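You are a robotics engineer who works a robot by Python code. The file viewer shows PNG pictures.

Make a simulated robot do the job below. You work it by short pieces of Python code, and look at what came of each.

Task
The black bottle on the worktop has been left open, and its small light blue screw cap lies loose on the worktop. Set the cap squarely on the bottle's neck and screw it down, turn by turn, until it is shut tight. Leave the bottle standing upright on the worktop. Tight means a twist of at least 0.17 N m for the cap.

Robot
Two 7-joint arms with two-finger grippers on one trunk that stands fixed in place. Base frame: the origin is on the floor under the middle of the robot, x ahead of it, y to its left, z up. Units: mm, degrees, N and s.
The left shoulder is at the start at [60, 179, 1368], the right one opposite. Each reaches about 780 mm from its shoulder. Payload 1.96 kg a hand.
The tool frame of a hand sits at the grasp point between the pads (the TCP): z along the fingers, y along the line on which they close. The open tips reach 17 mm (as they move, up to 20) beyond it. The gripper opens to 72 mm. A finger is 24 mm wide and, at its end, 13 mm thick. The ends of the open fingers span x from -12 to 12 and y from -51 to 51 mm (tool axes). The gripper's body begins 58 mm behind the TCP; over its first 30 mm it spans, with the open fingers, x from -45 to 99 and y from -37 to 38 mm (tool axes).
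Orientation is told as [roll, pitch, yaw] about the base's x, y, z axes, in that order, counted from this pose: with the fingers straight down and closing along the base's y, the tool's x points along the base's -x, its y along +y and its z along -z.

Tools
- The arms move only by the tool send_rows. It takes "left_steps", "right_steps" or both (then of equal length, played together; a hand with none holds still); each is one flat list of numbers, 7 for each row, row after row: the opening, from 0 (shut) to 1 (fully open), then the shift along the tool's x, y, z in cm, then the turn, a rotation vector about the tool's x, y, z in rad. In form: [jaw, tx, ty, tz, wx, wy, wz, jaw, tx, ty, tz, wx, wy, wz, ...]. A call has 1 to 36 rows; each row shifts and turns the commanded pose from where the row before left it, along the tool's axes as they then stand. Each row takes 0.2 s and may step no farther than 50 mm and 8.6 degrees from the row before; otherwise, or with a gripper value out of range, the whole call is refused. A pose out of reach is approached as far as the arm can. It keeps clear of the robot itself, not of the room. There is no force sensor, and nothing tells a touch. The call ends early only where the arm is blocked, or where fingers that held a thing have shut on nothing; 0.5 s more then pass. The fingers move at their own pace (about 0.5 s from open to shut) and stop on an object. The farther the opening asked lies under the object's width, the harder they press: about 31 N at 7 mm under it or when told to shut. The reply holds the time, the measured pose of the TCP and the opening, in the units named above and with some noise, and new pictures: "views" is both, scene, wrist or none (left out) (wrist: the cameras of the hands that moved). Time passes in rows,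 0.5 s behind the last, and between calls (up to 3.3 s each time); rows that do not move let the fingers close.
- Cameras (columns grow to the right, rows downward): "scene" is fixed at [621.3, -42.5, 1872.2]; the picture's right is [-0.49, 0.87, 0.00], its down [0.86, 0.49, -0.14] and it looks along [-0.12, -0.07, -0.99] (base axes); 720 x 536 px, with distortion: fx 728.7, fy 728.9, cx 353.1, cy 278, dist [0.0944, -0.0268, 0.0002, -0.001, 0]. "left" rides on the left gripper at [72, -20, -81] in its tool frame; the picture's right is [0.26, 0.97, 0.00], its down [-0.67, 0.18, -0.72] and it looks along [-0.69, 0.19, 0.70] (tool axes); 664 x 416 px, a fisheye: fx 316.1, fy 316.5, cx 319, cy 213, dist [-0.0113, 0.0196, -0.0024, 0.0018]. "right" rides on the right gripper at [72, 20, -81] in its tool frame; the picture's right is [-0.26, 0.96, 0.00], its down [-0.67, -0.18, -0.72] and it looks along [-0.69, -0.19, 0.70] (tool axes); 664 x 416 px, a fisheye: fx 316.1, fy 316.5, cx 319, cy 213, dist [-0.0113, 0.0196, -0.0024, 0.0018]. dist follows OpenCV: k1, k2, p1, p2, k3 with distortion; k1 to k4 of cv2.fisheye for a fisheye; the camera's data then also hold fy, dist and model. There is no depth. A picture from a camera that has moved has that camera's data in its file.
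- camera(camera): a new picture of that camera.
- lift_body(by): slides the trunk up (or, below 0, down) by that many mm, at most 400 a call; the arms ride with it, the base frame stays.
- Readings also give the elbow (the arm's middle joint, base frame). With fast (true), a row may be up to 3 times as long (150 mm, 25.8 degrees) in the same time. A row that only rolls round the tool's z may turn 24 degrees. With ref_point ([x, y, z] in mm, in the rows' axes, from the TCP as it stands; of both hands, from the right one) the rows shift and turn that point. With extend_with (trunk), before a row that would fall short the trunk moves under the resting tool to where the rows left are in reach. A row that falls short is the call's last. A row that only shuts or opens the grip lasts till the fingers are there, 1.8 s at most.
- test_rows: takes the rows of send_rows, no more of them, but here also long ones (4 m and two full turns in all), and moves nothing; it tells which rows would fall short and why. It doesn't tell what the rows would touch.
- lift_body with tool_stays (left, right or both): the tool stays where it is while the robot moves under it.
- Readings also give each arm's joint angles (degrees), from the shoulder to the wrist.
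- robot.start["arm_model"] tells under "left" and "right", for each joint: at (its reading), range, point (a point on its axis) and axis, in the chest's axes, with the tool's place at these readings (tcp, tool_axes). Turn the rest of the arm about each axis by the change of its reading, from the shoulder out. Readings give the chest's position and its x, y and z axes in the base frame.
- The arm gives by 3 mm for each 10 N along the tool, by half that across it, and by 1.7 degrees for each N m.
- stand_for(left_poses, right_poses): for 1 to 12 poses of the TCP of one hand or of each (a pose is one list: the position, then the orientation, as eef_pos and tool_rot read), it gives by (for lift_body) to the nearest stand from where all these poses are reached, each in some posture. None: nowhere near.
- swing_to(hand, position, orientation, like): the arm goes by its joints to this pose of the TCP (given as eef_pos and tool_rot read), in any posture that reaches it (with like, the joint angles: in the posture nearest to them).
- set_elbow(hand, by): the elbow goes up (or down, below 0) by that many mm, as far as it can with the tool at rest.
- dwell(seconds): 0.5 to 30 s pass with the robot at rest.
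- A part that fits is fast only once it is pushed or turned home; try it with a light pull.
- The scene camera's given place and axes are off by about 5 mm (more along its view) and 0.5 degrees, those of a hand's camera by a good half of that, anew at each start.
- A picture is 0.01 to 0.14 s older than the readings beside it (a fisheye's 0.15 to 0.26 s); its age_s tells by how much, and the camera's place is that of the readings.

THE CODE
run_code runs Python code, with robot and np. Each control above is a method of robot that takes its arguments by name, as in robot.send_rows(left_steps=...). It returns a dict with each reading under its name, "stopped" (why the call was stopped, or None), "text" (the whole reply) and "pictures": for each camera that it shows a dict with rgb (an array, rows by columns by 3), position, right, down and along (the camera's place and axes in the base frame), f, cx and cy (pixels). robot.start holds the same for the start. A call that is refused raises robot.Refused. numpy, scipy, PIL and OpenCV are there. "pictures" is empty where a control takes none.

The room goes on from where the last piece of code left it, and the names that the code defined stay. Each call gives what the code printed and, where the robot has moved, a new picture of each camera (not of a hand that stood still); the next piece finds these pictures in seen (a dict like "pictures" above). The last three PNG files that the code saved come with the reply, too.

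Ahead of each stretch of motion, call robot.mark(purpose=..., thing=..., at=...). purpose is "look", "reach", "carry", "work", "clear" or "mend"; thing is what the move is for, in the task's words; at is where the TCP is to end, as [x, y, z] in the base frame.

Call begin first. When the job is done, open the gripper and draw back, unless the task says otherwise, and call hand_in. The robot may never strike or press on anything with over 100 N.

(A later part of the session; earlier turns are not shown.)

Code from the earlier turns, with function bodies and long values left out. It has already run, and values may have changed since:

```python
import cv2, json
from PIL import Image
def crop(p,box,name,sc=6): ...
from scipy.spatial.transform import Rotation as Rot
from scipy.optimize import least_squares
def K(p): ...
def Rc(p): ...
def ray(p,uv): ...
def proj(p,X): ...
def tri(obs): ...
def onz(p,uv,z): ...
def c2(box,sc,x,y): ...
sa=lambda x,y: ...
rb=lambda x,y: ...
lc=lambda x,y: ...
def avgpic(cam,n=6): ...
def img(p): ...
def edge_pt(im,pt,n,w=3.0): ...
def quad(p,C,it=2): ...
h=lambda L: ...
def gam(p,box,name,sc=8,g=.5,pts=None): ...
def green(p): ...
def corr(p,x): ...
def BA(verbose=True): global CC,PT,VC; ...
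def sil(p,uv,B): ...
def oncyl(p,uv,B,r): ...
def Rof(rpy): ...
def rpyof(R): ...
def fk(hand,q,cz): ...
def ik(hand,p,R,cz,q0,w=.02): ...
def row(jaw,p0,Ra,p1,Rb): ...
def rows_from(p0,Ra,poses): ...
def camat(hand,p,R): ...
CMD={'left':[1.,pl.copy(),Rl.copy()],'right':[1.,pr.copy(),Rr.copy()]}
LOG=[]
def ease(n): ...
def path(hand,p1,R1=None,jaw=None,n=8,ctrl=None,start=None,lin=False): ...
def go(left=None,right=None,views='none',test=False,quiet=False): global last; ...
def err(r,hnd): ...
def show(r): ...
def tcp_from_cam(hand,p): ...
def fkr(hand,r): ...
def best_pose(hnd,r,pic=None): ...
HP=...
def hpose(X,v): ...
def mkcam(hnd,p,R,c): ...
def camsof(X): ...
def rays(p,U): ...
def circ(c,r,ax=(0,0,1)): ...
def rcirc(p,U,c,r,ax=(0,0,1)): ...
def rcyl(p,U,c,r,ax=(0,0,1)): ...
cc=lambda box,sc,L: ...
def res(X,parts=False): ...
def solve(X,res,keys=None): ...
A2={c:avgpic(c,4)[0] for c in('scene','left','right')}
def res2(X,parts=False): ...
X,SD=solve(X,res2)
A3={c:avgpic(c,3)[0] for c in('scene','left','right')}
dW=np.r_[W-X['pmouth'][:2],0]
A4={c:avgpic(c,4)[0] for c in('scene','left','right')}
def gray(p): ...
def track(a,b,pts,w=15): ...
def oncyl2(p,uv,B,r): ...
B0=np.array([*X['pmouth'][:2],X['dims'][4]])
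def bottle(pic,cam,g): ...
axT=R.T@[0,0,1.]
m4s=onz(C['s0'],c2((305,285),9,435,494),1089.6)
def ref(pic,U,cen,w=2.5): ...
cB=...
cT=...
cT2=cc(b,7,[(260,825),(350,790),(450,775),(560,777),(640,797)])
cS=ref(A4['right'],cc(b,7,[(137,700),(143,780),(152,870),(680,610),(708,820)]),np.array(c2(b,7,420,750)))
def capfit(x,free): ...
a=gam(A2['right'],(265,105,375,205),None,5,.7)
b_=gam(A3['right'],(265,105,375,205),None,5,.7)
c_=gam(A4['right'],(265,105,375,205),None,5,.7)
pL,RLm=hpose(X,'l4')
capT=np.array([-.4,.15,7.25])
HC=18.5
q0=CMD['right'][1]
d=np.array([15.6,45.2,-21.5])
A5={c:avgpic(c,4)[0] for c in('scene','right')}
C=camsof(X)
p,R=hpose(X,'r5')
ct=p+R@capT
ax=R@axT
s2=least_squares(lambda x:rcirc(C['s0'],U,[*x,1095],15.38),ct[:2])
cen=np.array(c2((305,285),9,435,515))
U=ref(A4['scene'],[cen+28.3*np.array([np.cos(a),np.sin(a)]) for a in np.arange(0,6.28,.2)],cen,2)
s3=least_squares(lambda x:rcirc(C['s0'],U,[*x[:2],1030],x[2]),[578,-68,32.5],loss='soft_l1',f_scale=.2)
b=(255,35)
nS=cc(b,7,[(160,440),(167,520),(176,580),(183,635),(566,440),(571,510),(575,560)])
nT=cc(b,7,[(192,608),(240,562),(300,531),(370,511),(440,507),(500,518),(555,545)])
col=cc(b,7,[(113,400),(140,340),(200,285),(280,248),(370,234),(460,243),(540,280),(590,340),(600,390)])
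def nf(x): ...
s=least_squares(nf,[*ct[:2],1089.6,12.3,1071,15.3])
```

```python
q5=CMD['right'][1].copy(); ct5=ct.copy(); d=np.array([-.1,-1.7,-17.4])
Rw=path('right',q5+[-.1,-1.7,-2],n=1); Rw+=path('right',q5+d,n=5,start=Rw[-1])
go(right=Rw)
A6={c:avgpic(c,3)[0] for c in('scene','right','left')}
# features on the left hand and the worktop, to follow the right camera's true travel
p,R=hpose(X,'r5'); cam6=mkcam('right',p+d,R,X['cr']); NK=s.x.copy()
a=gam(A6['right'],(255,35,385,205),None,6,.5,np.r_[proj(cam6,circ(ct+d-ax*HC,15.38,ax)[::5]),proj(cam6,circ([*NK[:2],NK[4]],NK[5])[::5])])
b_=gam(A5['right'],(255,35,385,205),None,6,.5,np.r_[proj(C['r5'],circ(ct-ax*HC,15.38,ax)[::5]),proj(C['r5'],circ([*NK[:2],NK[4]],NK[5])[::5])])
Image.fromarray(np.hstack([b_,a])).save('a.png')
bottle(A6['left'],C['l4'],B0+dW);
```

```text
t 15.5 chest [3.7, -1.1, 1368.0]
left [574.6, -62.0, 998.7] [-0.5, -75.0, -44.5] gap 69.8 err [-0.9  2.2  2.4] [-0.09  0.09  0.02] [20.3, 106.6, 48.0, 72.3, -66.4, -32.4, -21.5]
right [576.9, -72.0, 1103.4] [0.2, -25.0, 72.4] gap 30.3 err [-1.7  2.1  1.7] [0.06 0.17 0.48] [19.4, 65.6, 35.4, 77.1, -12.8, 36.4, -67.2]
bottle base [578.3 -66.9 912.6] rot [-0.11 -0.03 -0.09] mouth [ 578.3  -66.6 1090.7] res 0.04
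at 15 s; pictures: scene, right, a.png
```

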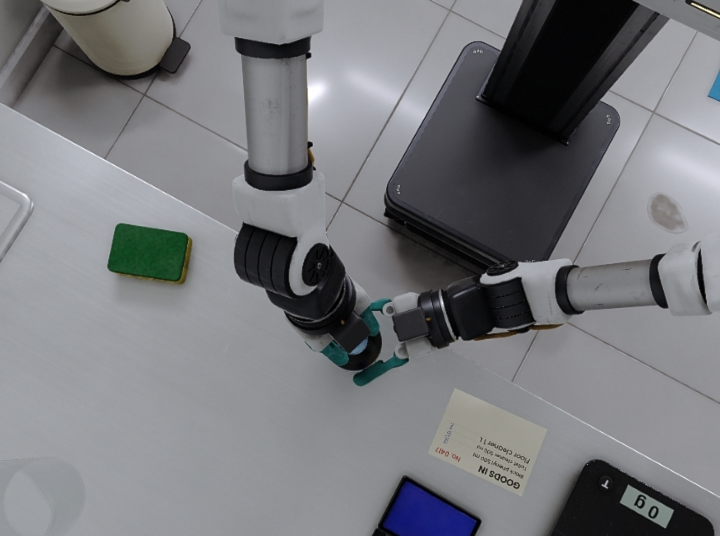

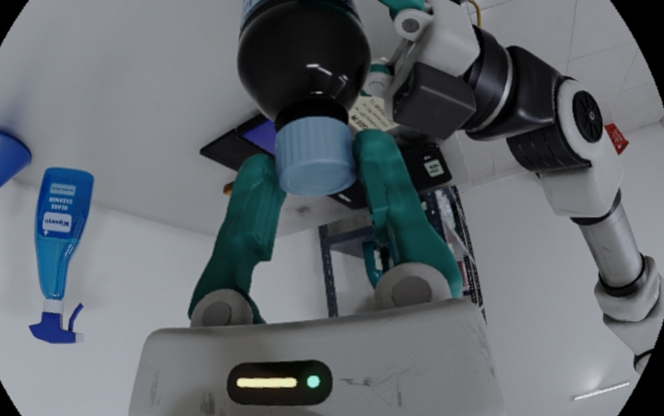

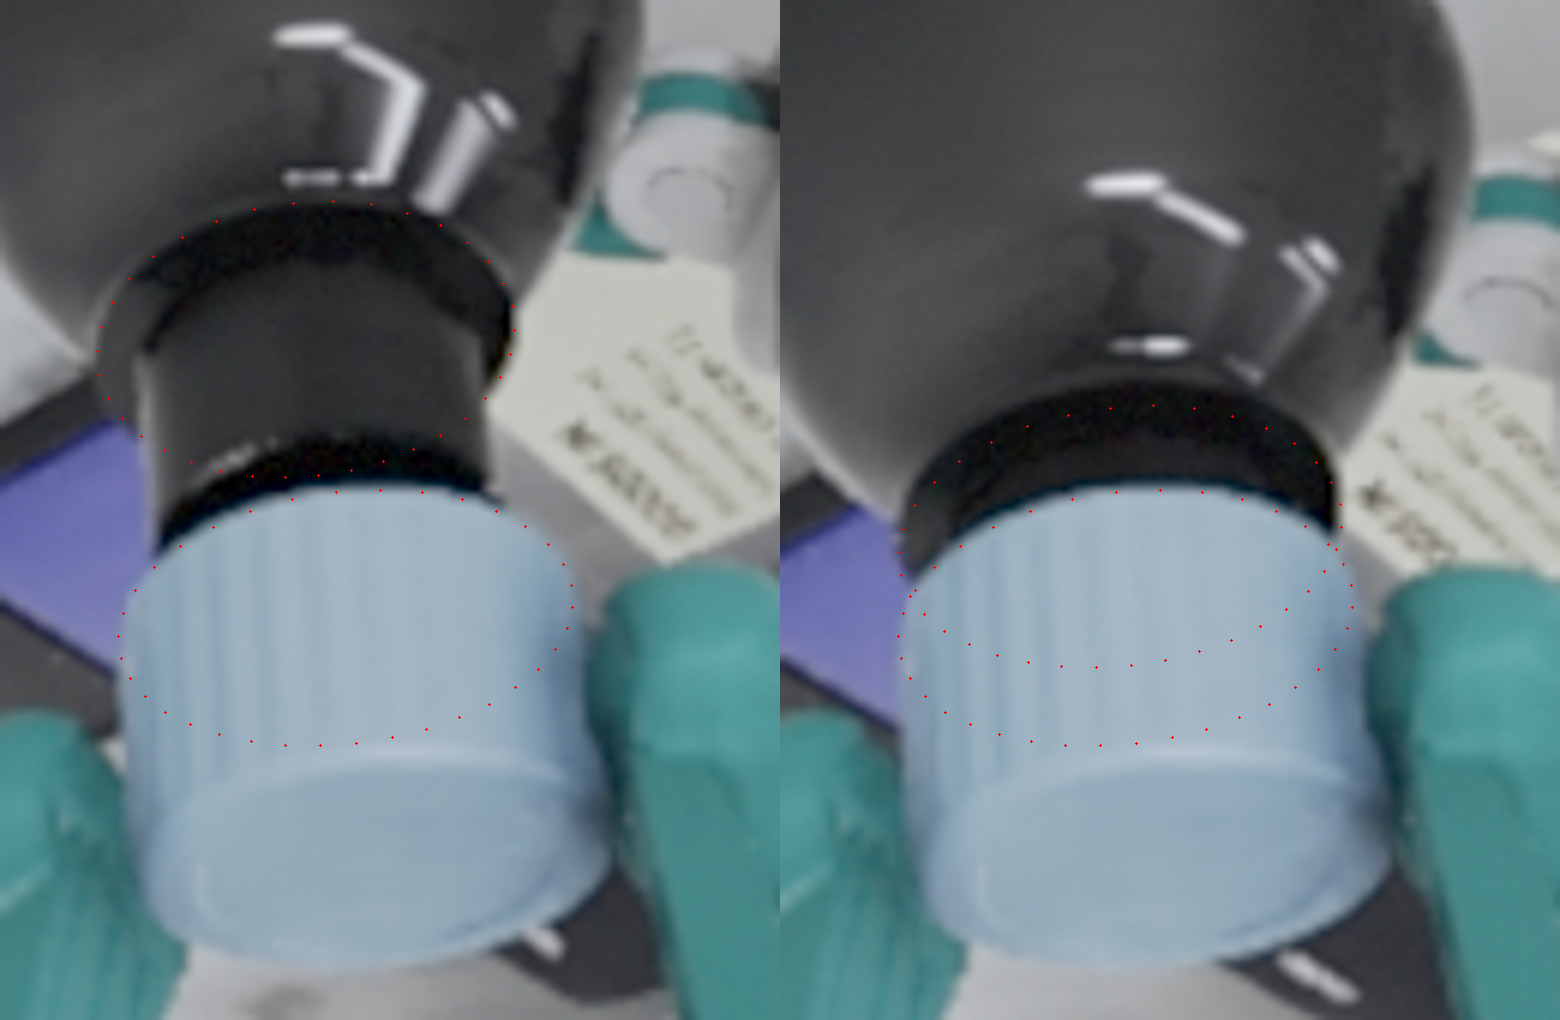

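```python
A6b={c:avgpic(c,3)[0] for c in('right',)}
print(A6['right']['age_s'],A6b['right']['age_s'],A5['right']['position'],A6['right']['position'],A6b['right']['position'])
mask=np.zeros((416,664),np.uint8); mask[5:135,375:610]=1
fp=cv2.goodFeaturesToTrack(gray(A6['right']),25,.02,8,mask=mask).reshape(-1,2)
print(np.median(track(A6['right'],A6b['right'],fp)-fp,0))
for r,c in LOG[-3:]:
    print(fkr('right',r)[0]-c['right'][1], np.array(r['right_eef_pos'])-c['right'][1])
pL,RLm=hpose(X,'l4'); hubs=[pL+RLm@(X['hub']*[-1,-1,1]),pL+RLm@(X['hub']*[-1,1,1])]
pts=hubs+[X['ppaper3'],X['ppaper2']]
ims=[gam(pc,(335,0,465,135),None,4,.6,proj(cm,pts)) for pc,cm in((A4['right'],C['r4']),(A5['right'],C['r5']),(A6b['right'],cam6))]
Image.fromarray(np.hstack(ims)).save('a.png')
```

```text
0.193 0.193 [ 527.1 -158.2 1161.3] [ 527.9 -161.  1147.1] [ 527.9 -161.  1147.1]
[0.01486206 0.00257111]
[-2.20974518  1.87095427  1.16013251] [-1.24915028  1.15282581  1.        ]
[-2.97838578  1.97227201  1.50531356] [-1.14915028  1.25282581  1.4       ]
[-2.02165776  1.58811833  3.17798557] [-1.74915028  2.05282581  1.7       ]
at 15 s; pictures: a.png
```

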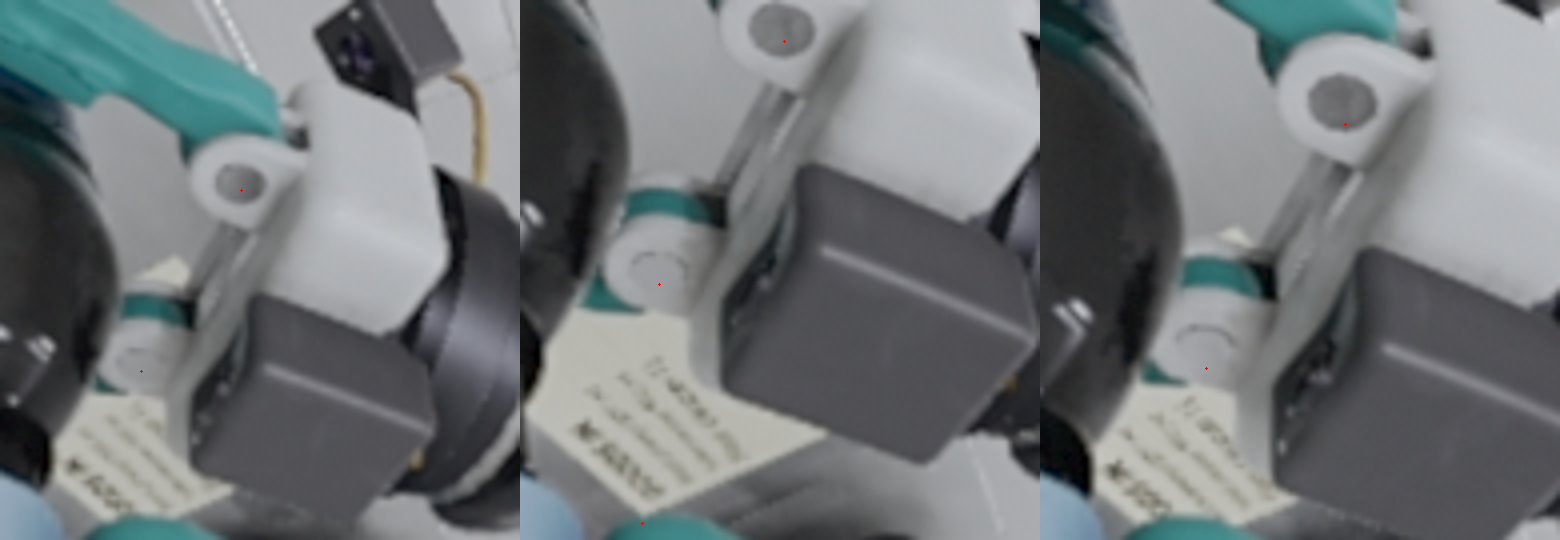

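```python
def Rz(a): return Rot.from_euler('z',a,degrees=True).as_matrix()
j,q6,R6=CMD['right']; c6=q6+R6@capT; print(c6)
def cone(angs,pitch=3.):
    return [(j,c6+Rz(-a)@(q6-c6)+[0,0,-pitch*a/360],Rz(-a)@R6) for a in angs]
angs=np.cumsum([4,7]+[8.3]*10+[7,4]); print(angs[-1])
robot.mark(purpose='work',thing='screw cap, first clockwise turn on the neck',at=cone(angs)[-1][1].round().tolist())
r=go(right=cone(angs))
if r:
    A7={c:avgpic(c,3)[0] for c in('scene','right','left')}
    p,R=best_pose('right',last,A7['right']); print(p-CMD['right'][1],fkr('right',last)[0]-CMD['right'][1]); cam7=mkcam('right',p,R,X['cr']); ct=p+R@capT; ax=R@axT; print(ct,ax)
    a=gam(A7['right'],(255,35,385,205),None,6,.5,np.r_[proj(cam7,circ(ct-ax*HC,15.38,ax)[::5]),proj(cam7,circ([*ct[:2],NK[4]],NK[5])[::5])])
    Image.fromarray(np.hstack([gam(A6['right'],(255,35,385,205),None,6,.5),a])).save('a.png')
    bottle(A7['left'],C['l4'],B0+dW)
```

```text
[ 579.56534024  -70.74767287 1095.29831585]
104.99999999999999
t 18.5 chest [3.1, 1.5, 1368.4]
left [573.5, -63.0, 999.0] [-0.9, -75.1, -44.2] gap 68.6 err [-2.   1.2  2.7] [-0.24  0.09 -0.07] [20.3, 106.6, 47.9, 72.3, -66.7, -32.4, -21.2]
right [575.0, -66.6, 1101.5] [-0.2, -25.0, -32.5] gap 30.3 err [-1.6  2.4  0.7] [-0.15  0.1   0.42] [-44.2, 63.0, -35.6, 83.9, 20.6, 27.0, 44.7]
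[-2.26053069  3.31828422  0.96932297] [-3.57895908  3.8414264   2.15867608]
[ 577.29889644  -67.42619668 1095.38904571] [0.00356895 0.00794029 0.99996211]
bottle base [579.4 -67.  912.8] rot [ 0.33 -0.13 -0.9 ] mouth [ 579.   -68.1 1090.9] res 0.05
at 19 s; pictures: scene, right, a.png
```

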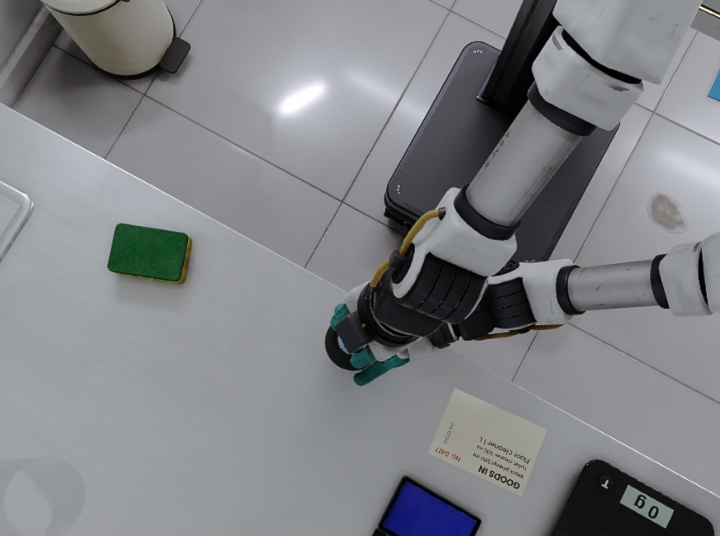

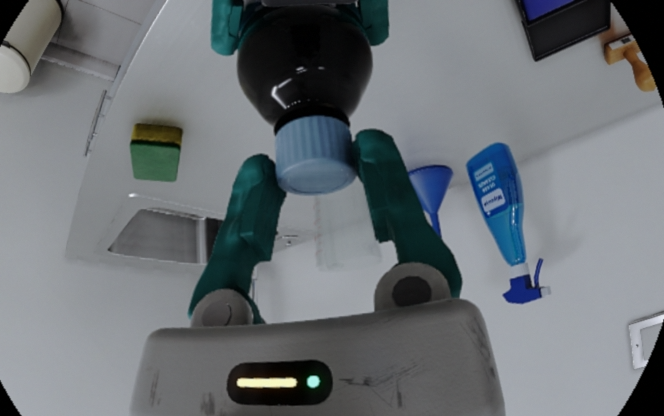

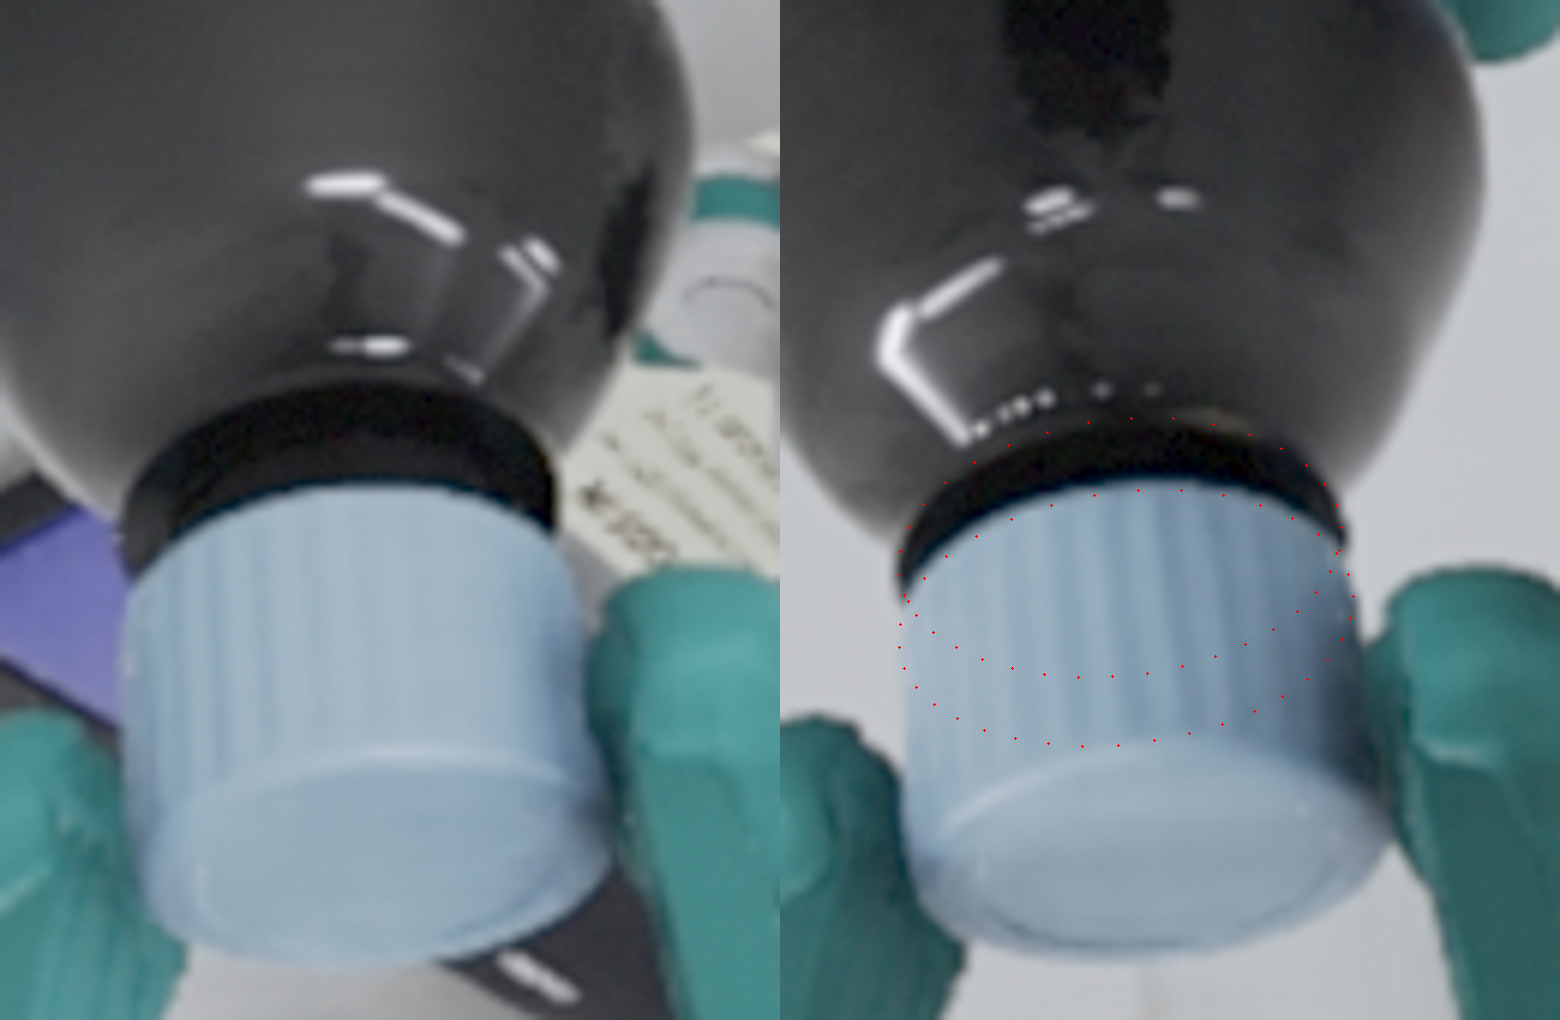

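```python
j,q7,R7=CMD['right']; y7=rpyof(R7)[2]
qv=np.array([579.3,-70.0,1096.8])
Rw=[(.64,q7,R7)]
Rw+=path('right',qv,Rof([0,0,y7+12]),n=4,start=Rw[-1],lin=True)
ys=y7+12+np.cumsum([18]+[23]*7+[10]); print(ys[-1])
Rw+=[(.64,qv,Rof([0,0,y])) for y in ys]
print(robot.test_rows(right_steps=rows_from(q7,R7,Rw+[(.4,qv,Rof([0,0,y])) for y in(100,20,-60,-120,-140,-150,-160,-170,-180)]))['text'],len(Rw))
robot.mark(purpose='reach',thing='screw cap, upright regrip for the next turn',at=qv.round().tolist())
r=go(right=Rw)
def look(tag,ctop,extra=True):
    A={c:avgpic(c,3)[0] for c in('scene','right','left')}
    p,R=best_pose('right',last,A['right']); print('best-cmd',(p-CMD['right'][1]).round(1),'fk-cmd',(fkr('right',last)[0]-CMD['right'][1]).round(1))
    A['cam']=mkcam('right',p,R,X['cr']); A['p'],A['R']=p,R; A['r']=last
    A['im']=gam(A['right'],(250,55,390,225),None,6,.5,np.r_[proj(A['cam'],circ([*p[:2],ctop],15.08)[::5]),proj(A['cam'],circ([*p[:2],ctop-HC],15.38)[::5]),proj(A['cam'],circ([*p[:2],NK[4]],NK[5])[::5])])
    Image.fromarray(A['im']).save('a.png'); bottle(A['left'],C['l4'],B0+dW); AA[tag]=A; return A
AA={}
if r: look(8,1094.8)
```

```text
168.0
every row is in reach 14
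t 23.1 chest [4.1, 0.3, 1368.7]
left [573.6, -62.7, 998.9] [-1.7, -74.9, -43.4] gap 68.6 err [-1.9  1.5  2.6] [-0.25  0.38 -0.04] [20.3, 106.6, 47.9, 72.3, -66.6, -32.2, -21.0]
right [577.8, -67.6, 1098.1] [0.0, -0.3, 167.9] gap 46.4 err [-1.5  2.4  1.3] [ 0.06  0.29 -0.1 ] [-2.8, 65.8, 16.5, 63.4, -18.8, 53.3, -146.7]
best-cmd [-1.5  2.3  1.5] fk-cmd [-2.1  2.4  2.7]
bottle base [579.8 -67.5 912.9] rot [ 0.05 -0.36 -0.85] mouth [ 578.7  -67.6 1091. ] res 0.05
at 23 s; pictures: scene, right, a.png
```

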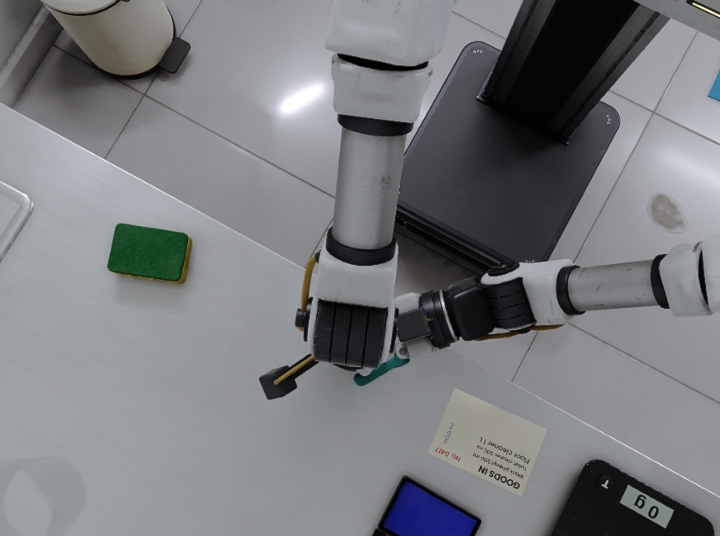

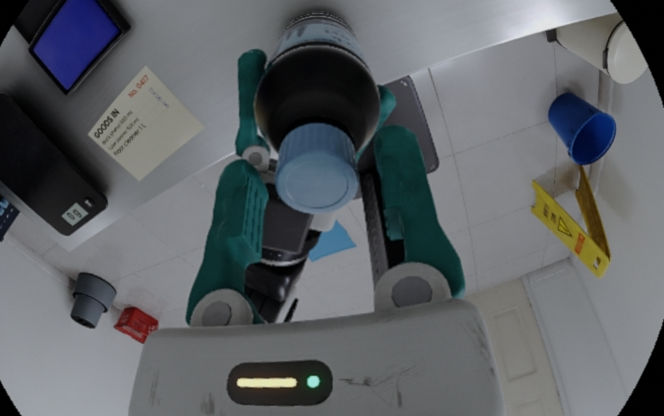

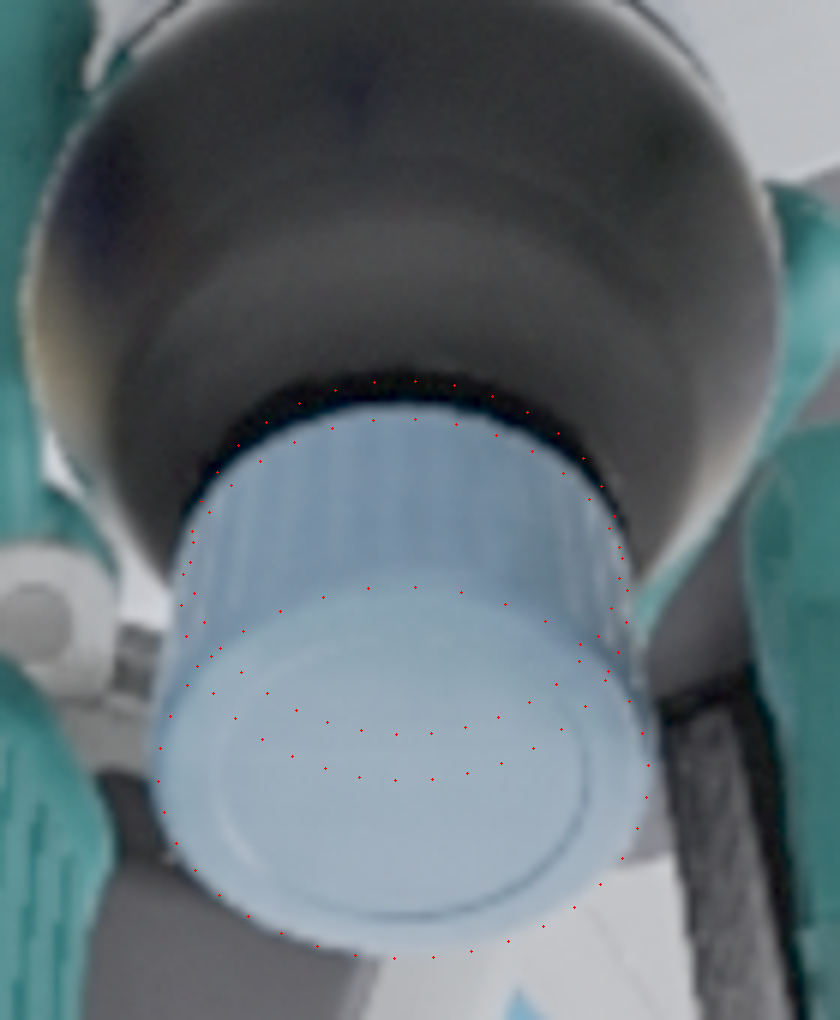

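```python
def fitcap(A,ctop,verbose=True):
    cam=A['cam']; x=np.array([*A['p'][:2],ctop]); im=(img(A['right'])/255)**.6*255
    v=cam['position'][:2]-x[:2]; a0=np.arctan2(v[1],v[0])
    for it in range(3):
        cen=proj(cam,x-[0,0,9])[0]; Us=[]
        for dz,rr,an in ((-HC,15.38,np.radians(np.arange(-65,66,6))),(0,15.08,np.radians(np.arange(125,236,6)))):
            Q=proj(cam,x+np.c_[rr*np.cos(a0+an),rr*np.sin(a0+an),dz+0*an]); c=proj(cam,x+[0,0,dz])[0]
            Us.append(np.array([edge_pt(im,u,(u-c)/np.linalg.norm(u-c),3.5 if it==0 else 2)[0] for u in Q]))
        s=least_squares(lambda y:np.r_[rcirc(cam,Us[0],y-[0,0,HC+.2],15.38),rcirc(cam,Us[1],y,15.0)],x,loss='cauchy',f_scale=.4); x=s.x
    print('cap top',x.round(2),'rel. to TCP',(x-A['p']).round(2),'res',np.median(abs(s.fun)).round(2)); return x
x8=fitcap(AA[8],1094.8); dxy=np.clip((x8-AA[8]['p'])[:2]*.7,-1.2,1.2); print(dxy)
qv=CMD['right'][1]+[*dxy,0]; JG=26.5/72
def turn(steps,pitch=3.,jaw=None):
    j,q,R=CMD['right']; return [(j if jaw is None else jaw,q+[0,0,-pitch*a/360],Rz(-a)@R) for a in np.cumsum(steps)]
R8=CMD['right'][2]
Rw=[(JG,qv,R8)]*4+[(JG,qv+[0,0,-.5-3.5*a/360],Rz(-a)@R8) for a in np.cumsum([10,20,20,20,20,20,20,10])]
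robot.mark(purpose='work',thing='screw cap, turned clockwise down the neck',at=Rw[-1][1].round().tolist())
r=go(right=Rw)
if r: look(9,1093.4); x9=fitcap(AA[9],1093.4); Image.fromarray(np.hstack([AA[8]['im'],AA[9]['im']])).save('a.png')
```

```text
cap top [ 579.29  -68.22 1095.97] rel. to TCP [ 1.53 -0.51 -2.36] res 0.15
[ 1.07363942 -0.35561   ]
t 25.9 chest [3.6, -0.1, 1367.9]
left [573.4, -63.4, 999.0] [-0.5, -75.1, -44.7] gap 68.6 err [-2.1  0.8  2.7] [-0.16  0.02 -0.18] [20.3, 106.5, 48.0, 72.4, -66.5, -32.4, -21.6]
right [578.3, -67.5, 1097.7] [0.1, -0.2, 27.9] gap 32.2 err [-2.1  2.9  2.8] [ 0.18 -0.13 -0.1 ] [-17.8, 65.2, -10.4, 63.2, 12.2, 52.3, -22.0]
best-cmd [-1.5  2.1  2.6] fk-cmd [-2.   1.8  3.5]
bottle base [579.7 -67.3 912.9] rot [ 0.22 -0.29 -1.01] mouth [ 578.8  -68.  1091. ] res 0.05
cap top [ 577.41  -68.87 1094.6 ] rel. to TCP [-1.48 -0.6  -2.95] res 0.07
at 26 s; pictures: scene, right, a.png
```

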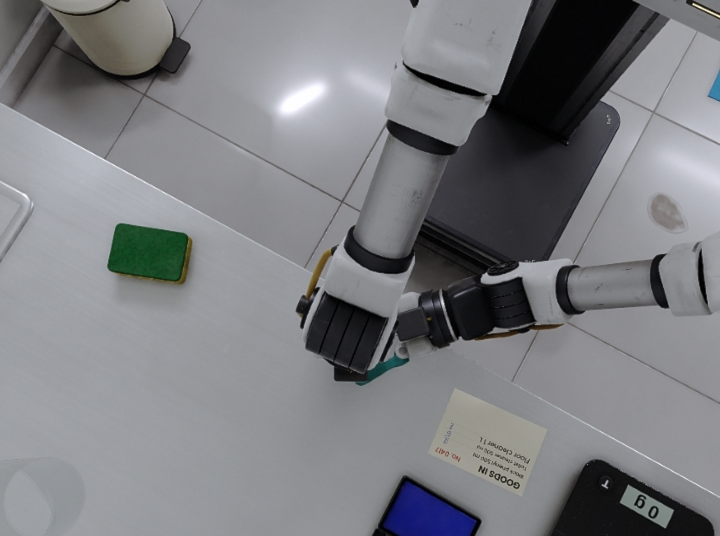

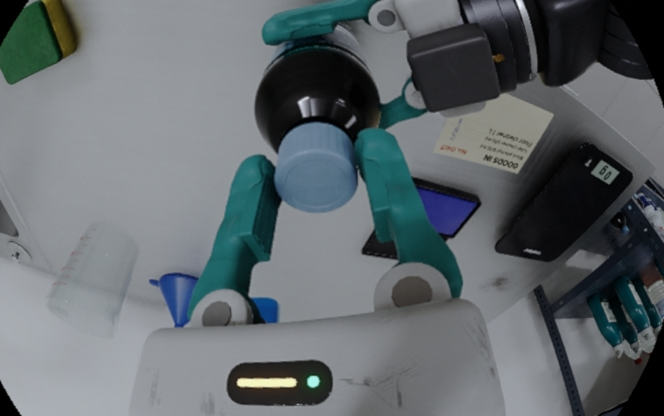

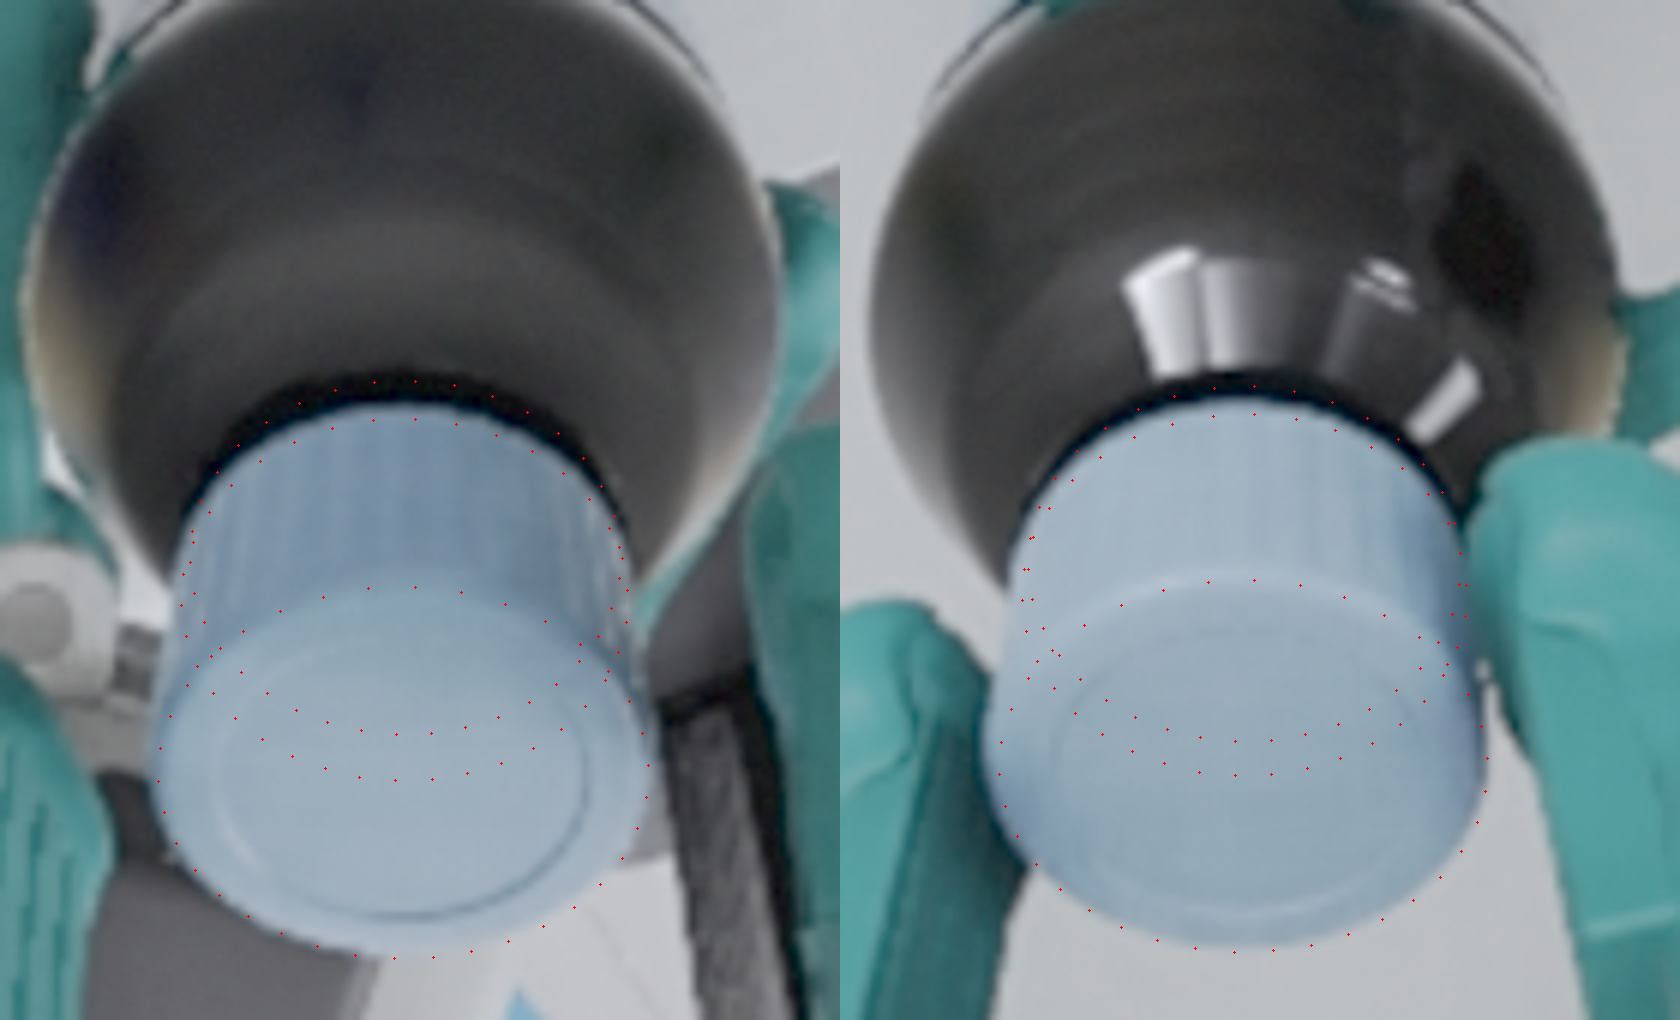

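```python
mask=np.zeros((416,664),np.uint8); mask[80:250,480:550]=1; mask[290:410,520:650]=1; mask[125:175,615:655]=1
bgp=cv2.goodFeaturesToTrack(gray(AA[8]['left']),40,.02,6,mask=mask).reshape(-1,2)
def lefttwist(A):
    q=track(AA[8]['left'],A['left'],bgp); _,a=rays(C['l4'],bgp); _,b=rays(C['l4'],q)
    d=np.degrees(np.arctan2(a[:,1],a[:,0])-np.arctan2(b[:,1],b[:,0])); print('left hand yaw from background',np.median(d).round(3))
lefttwist(AA[9])
r=go(right=turn([10,20,20,20,10],pitch=2.5))
if r: look(10,1093.4); fitcap(AA[10],1093.4); lefttwist(AA[10]); Image.fromarray(np.hstack([AA[9]['im'],AA[10]['im']])).save('a.png')
```

```text
left hand yaw from background -0.107
t 27.4 chest [3.6, -0.2, 1367.6]
left [573.2, -62.5, 999.0] [-1.7, -75.2, -43.5] gap 68.6 err [-2.3  1.7  2.7] [-0.45  0.16 -0.14] [20.5, 106.5, 47.9, 72.6, -66.7, -32.4, -21.1]
right [578.8, -68.0, 1096.6] [0.2, -0.2, -52.0] gap 32.2 err [-1.6  2.4  2.2] [-0.03 -0.28  0.  ] [-26.5, 67.7, -26.0, 63.4, 29.6, 54.6, 50.0]
best-cmd [-2.3  2.   2.3] fk-cmd [-2.3  1.9  3.6]
bottle base [580.2 -67.8 913. ] rot [-0.02 -0.58 -1.08] mouth [ 578.4  -67.7 1091.1] res 0.05
cap top [ 577.36  -67.26 1093.34] rel. to TCP [-0.73  1.13 -3.3 ] res 0.07
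left hand yaw from background 0.003
at 27 s; pictures: scene, right, a.png
```

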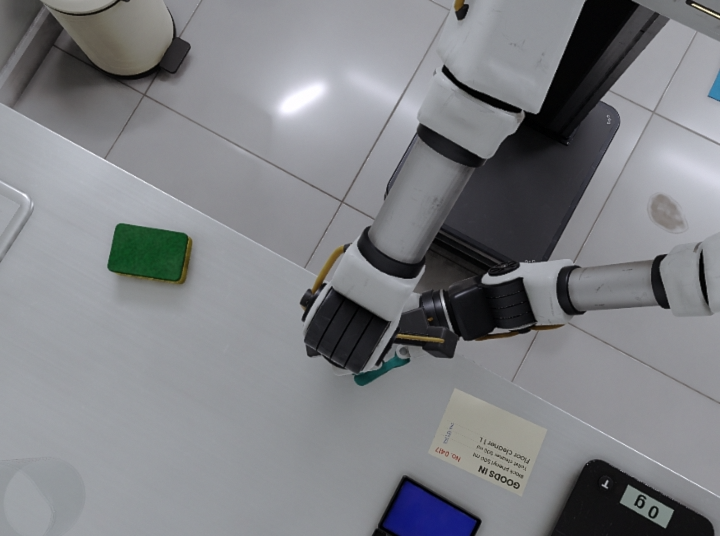

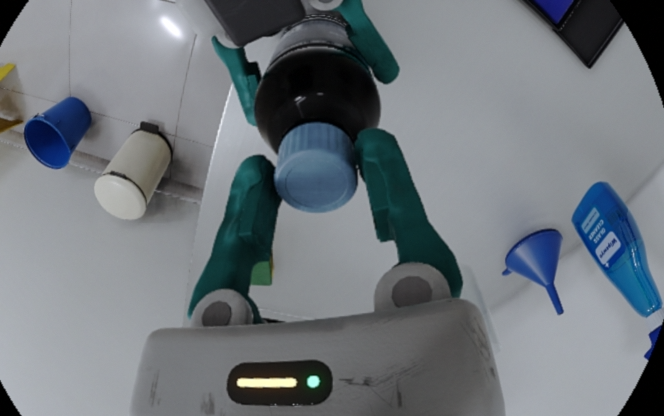

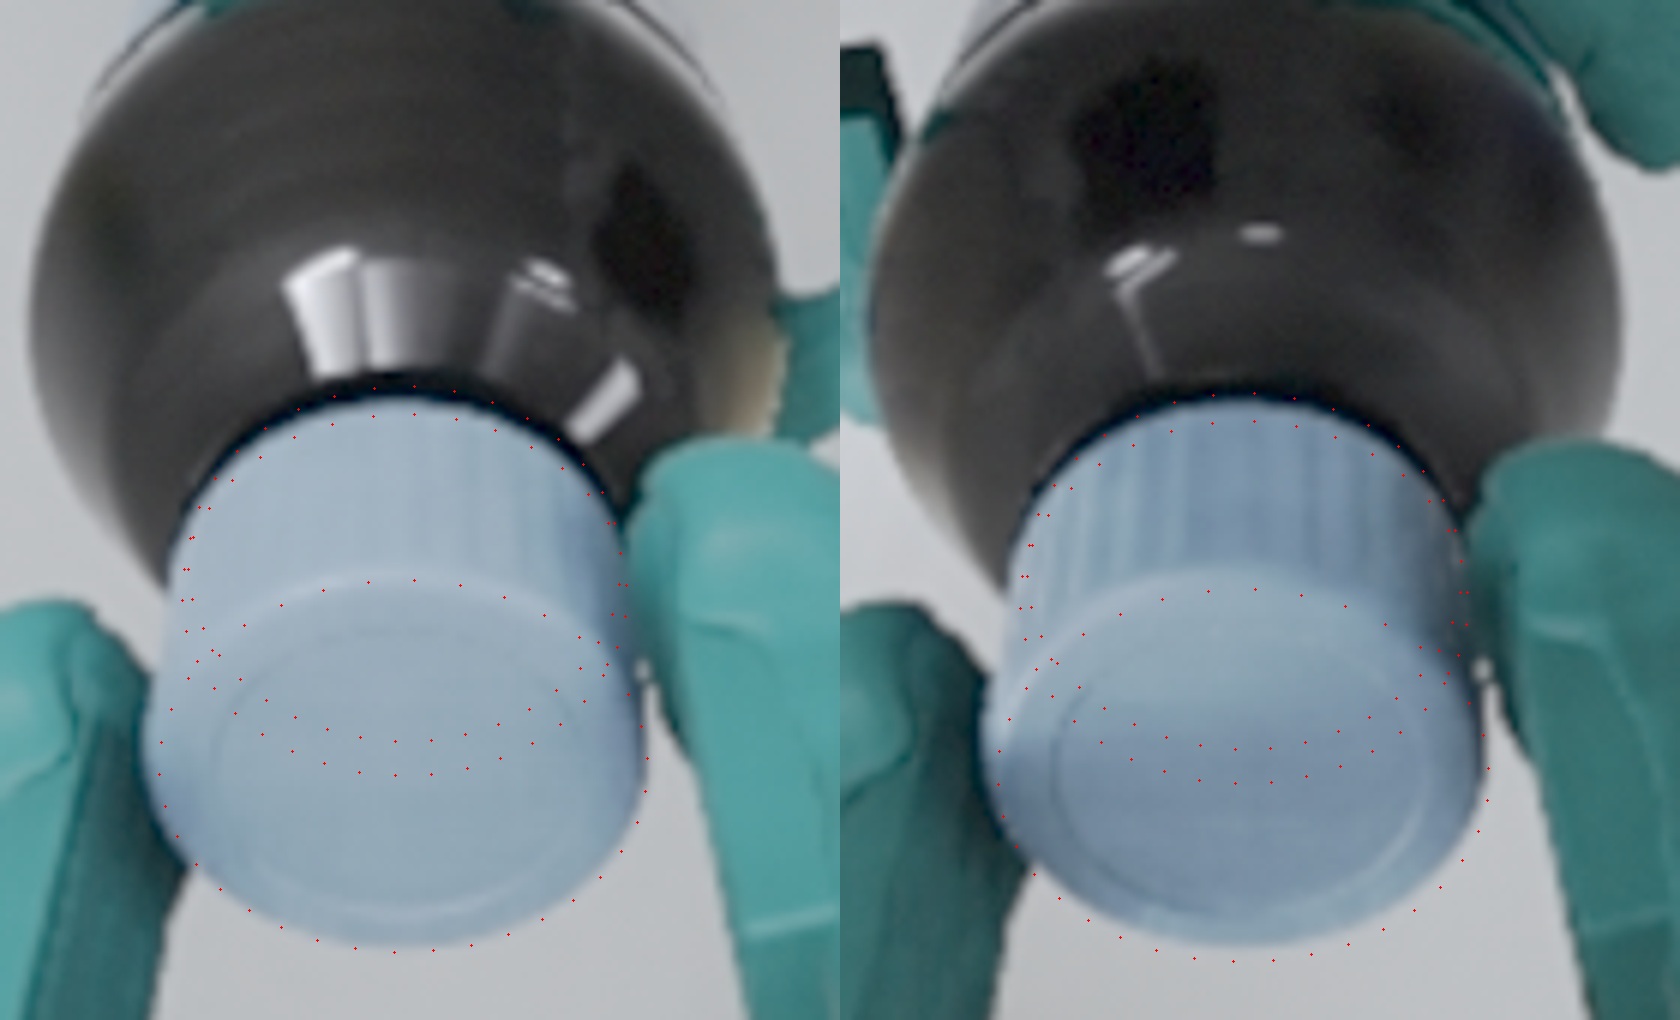

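```python
r=go(right=turn([10,20,20,20,20,10],pitch=2.5))
if r: look(11,1092.6); fitcap(AA[11],1092.6); lefttwist(AA[11]); Image.fromarray(np.hstack([AA[10]['im'],AA[11]['im']])).save('a.png')
```

```text
t 29.2 chest [2.8, -0.1, 1367.2]
left [574.0, -62.8, 998.9] [-2.2, -74.9, -42.9] gap 68.6 err [-1.5  1.4  2.6] [-0.34  0.47 -0.02] [20.2, 106.6, 48.0, 72.0, -66.8, -32.1, -20.7]
right [578.6, -68.0, 1096.0] [0.0, -0.1, -152.3] gap 32.2 err [-1.8  2.4  2.3] [-0.05  0.09 -0.3 ] [-26.6, 68.3, -26.5, 62.9, 30.3, 55.1, 149.9]
best-cmd [-2.6  2.3  1.8] fk-cmd [-3.4  1.8  1.8]
bottle base [579.9 -67.5 912.9] rot [ 0.11 -0.37 -0.97] mouth [ 578.8  -67.9 1091. ] res 0.05
cap top [ 579.23  -67.47 1092.52] rel. to TCP [ 1.44  0.63 -2.94] res 0.07
left hand yaw from background 0.006
at 29 s; pictures: scene, right, a.png
```

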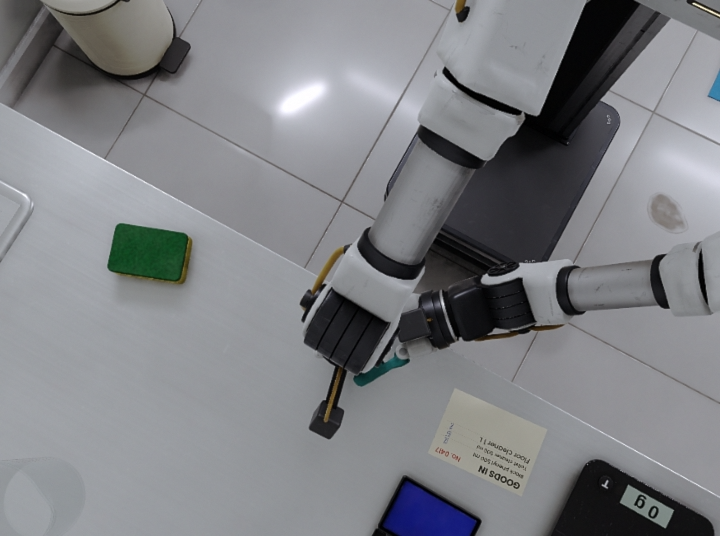

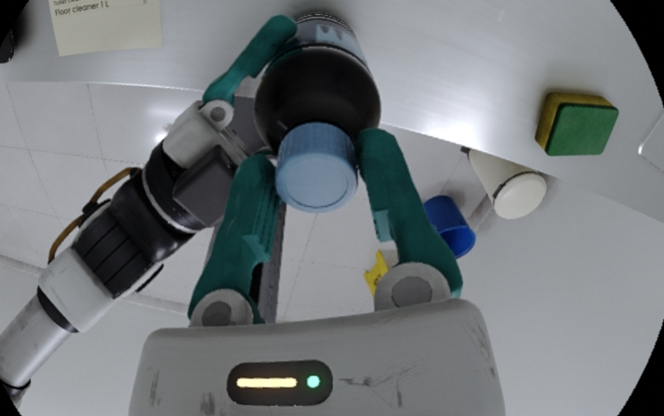

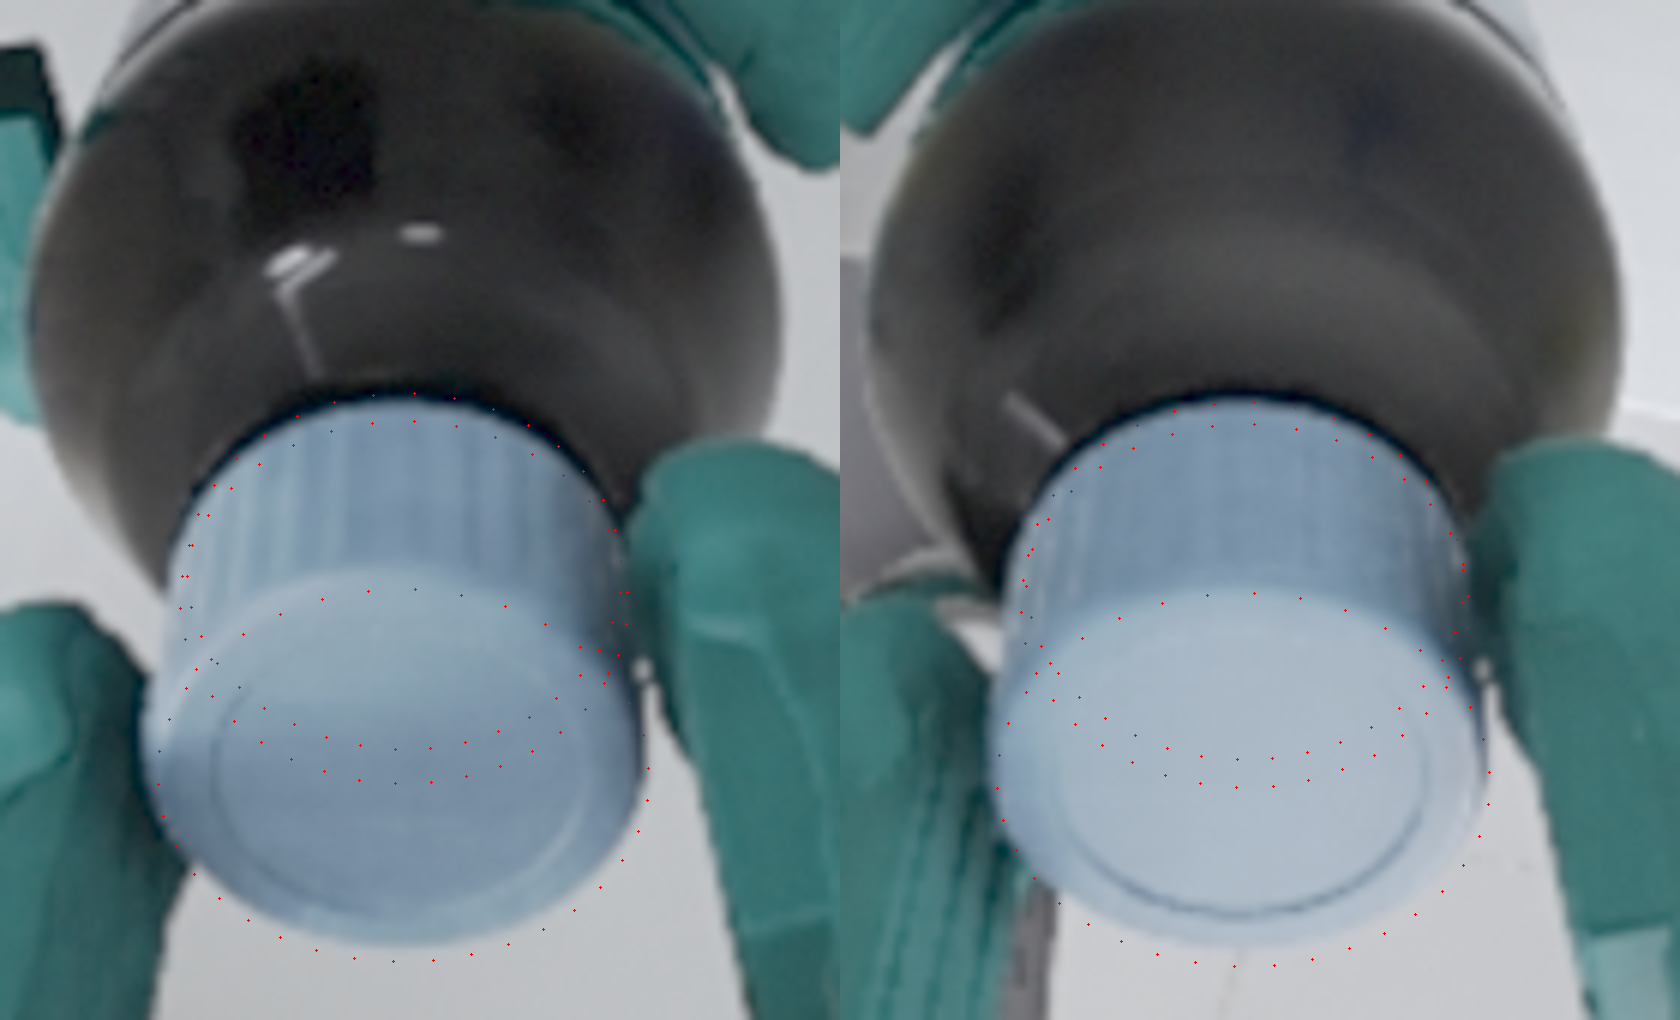

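```python
j,q,R=CMD['right']; q=q+[0,0,.3]; JO=43/72
Rw=[(JO,CMD['right'][1],R)]+[(JO,q,Rz(a)@R) for a in np.cumsum([8,20,23,23,23,23,23,23,20,10])]
robot.mark(purpose='reach',thing='screw cap, regrip for the next turn',at=q.round().tolist())
r=go(right=Rw)
if r:
    look(12,1092.4); fitcap(AA[12],1092.4); lefttwist(AA[12])
    R=CMD['right'][2]; JG=27/72
    Rw=[(JG,q,R)]+[(JG,q+[0,0,-3.8*a/360],Rz(-a)@R) for a in np.cumsum([10,20,20,10])]
    robot.mark(purpose='work',thing='screw cap, turned clockwise until tight',at=Rw[-1][1].round().tolist())
    r=go(right=Rw)
    if r: look(13,1092); fitcap(AA[13],1092); lefttwist(AA[13]); Image.fromarray(np.hstack([AA[12]['im'],AA[13]['im']])).save('a.png')
```

```text
t 32.4 chest [3.0, 0.3, 1368.4]
left [573.7, -63.0, 998.9] [-1.6, -74.9, -43.6] gap 68.6 err [-1.8  1.2  2.6] [-0.23  0.36 -0.15] [20.3, 106.6, 47.9, 72.3, -66.6, -32.3, -21.1]
right [578.6, -67.2, 1095.5] [0.1, 0.0, 44.2] gap 43.1 err [-1.8  3.2  1.5] [0.07 0.07 0.2 ] [-6.5, 65.6, 9.8, 63.0, -11.2, 52.0, -26.7]
best-cmd [-1.9  2.2  0.5] fk-cmd [-3.   2.6  1.6]
bottle base [579.9 -67.6 912.9] rot [ 0.1  -0.38 -0.96] mouth [ 578.7  -67.8 1091. ] res 0.05
cap top [ 577.45  -67.58 1091.64] rel. to TCP [-1.04  0.59 -2.89] res 0.1
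left hand yaw from background -0.025
t 34.3 chest [2.7, 0.2, 1368.5]
left [574.6, -62.7, 997.4] [-1.8, -75.2, -43.6] gap 66.6 err [-0.9  1.5  1.1] [-0.47  0.18 -0.34] [20.5, 106.5, 47.7, 72.3, -67.6, -32.4, -20.3]
right [578.9, -69.3, 1094.7] [-0.2, -0.1, -15.8] gap 31.7 err [-1.5  1.1  1.3] [-0.22 -0.04  0.2 ] [-13.0, 65.5, -1.8, 62.5, 1.8, 52.0, 26.9]
best-cmd [-2.2  1.2  1.1] fk-cmd [-2.7  1.2  1.9]
bottle base [583.3 -70.6 913.2] rot [-0.26 -0.98 -6.29] mouth [ 580.4  -69.6 1091.3] res 0.29
cap top [ 577.62  -68.97 1092.15] rel. to TCP [-0.59  0.2  -2.31] res 0.12
left hand yaw from background -0.458
at 34 s; pictures: scene, right, a.png
```

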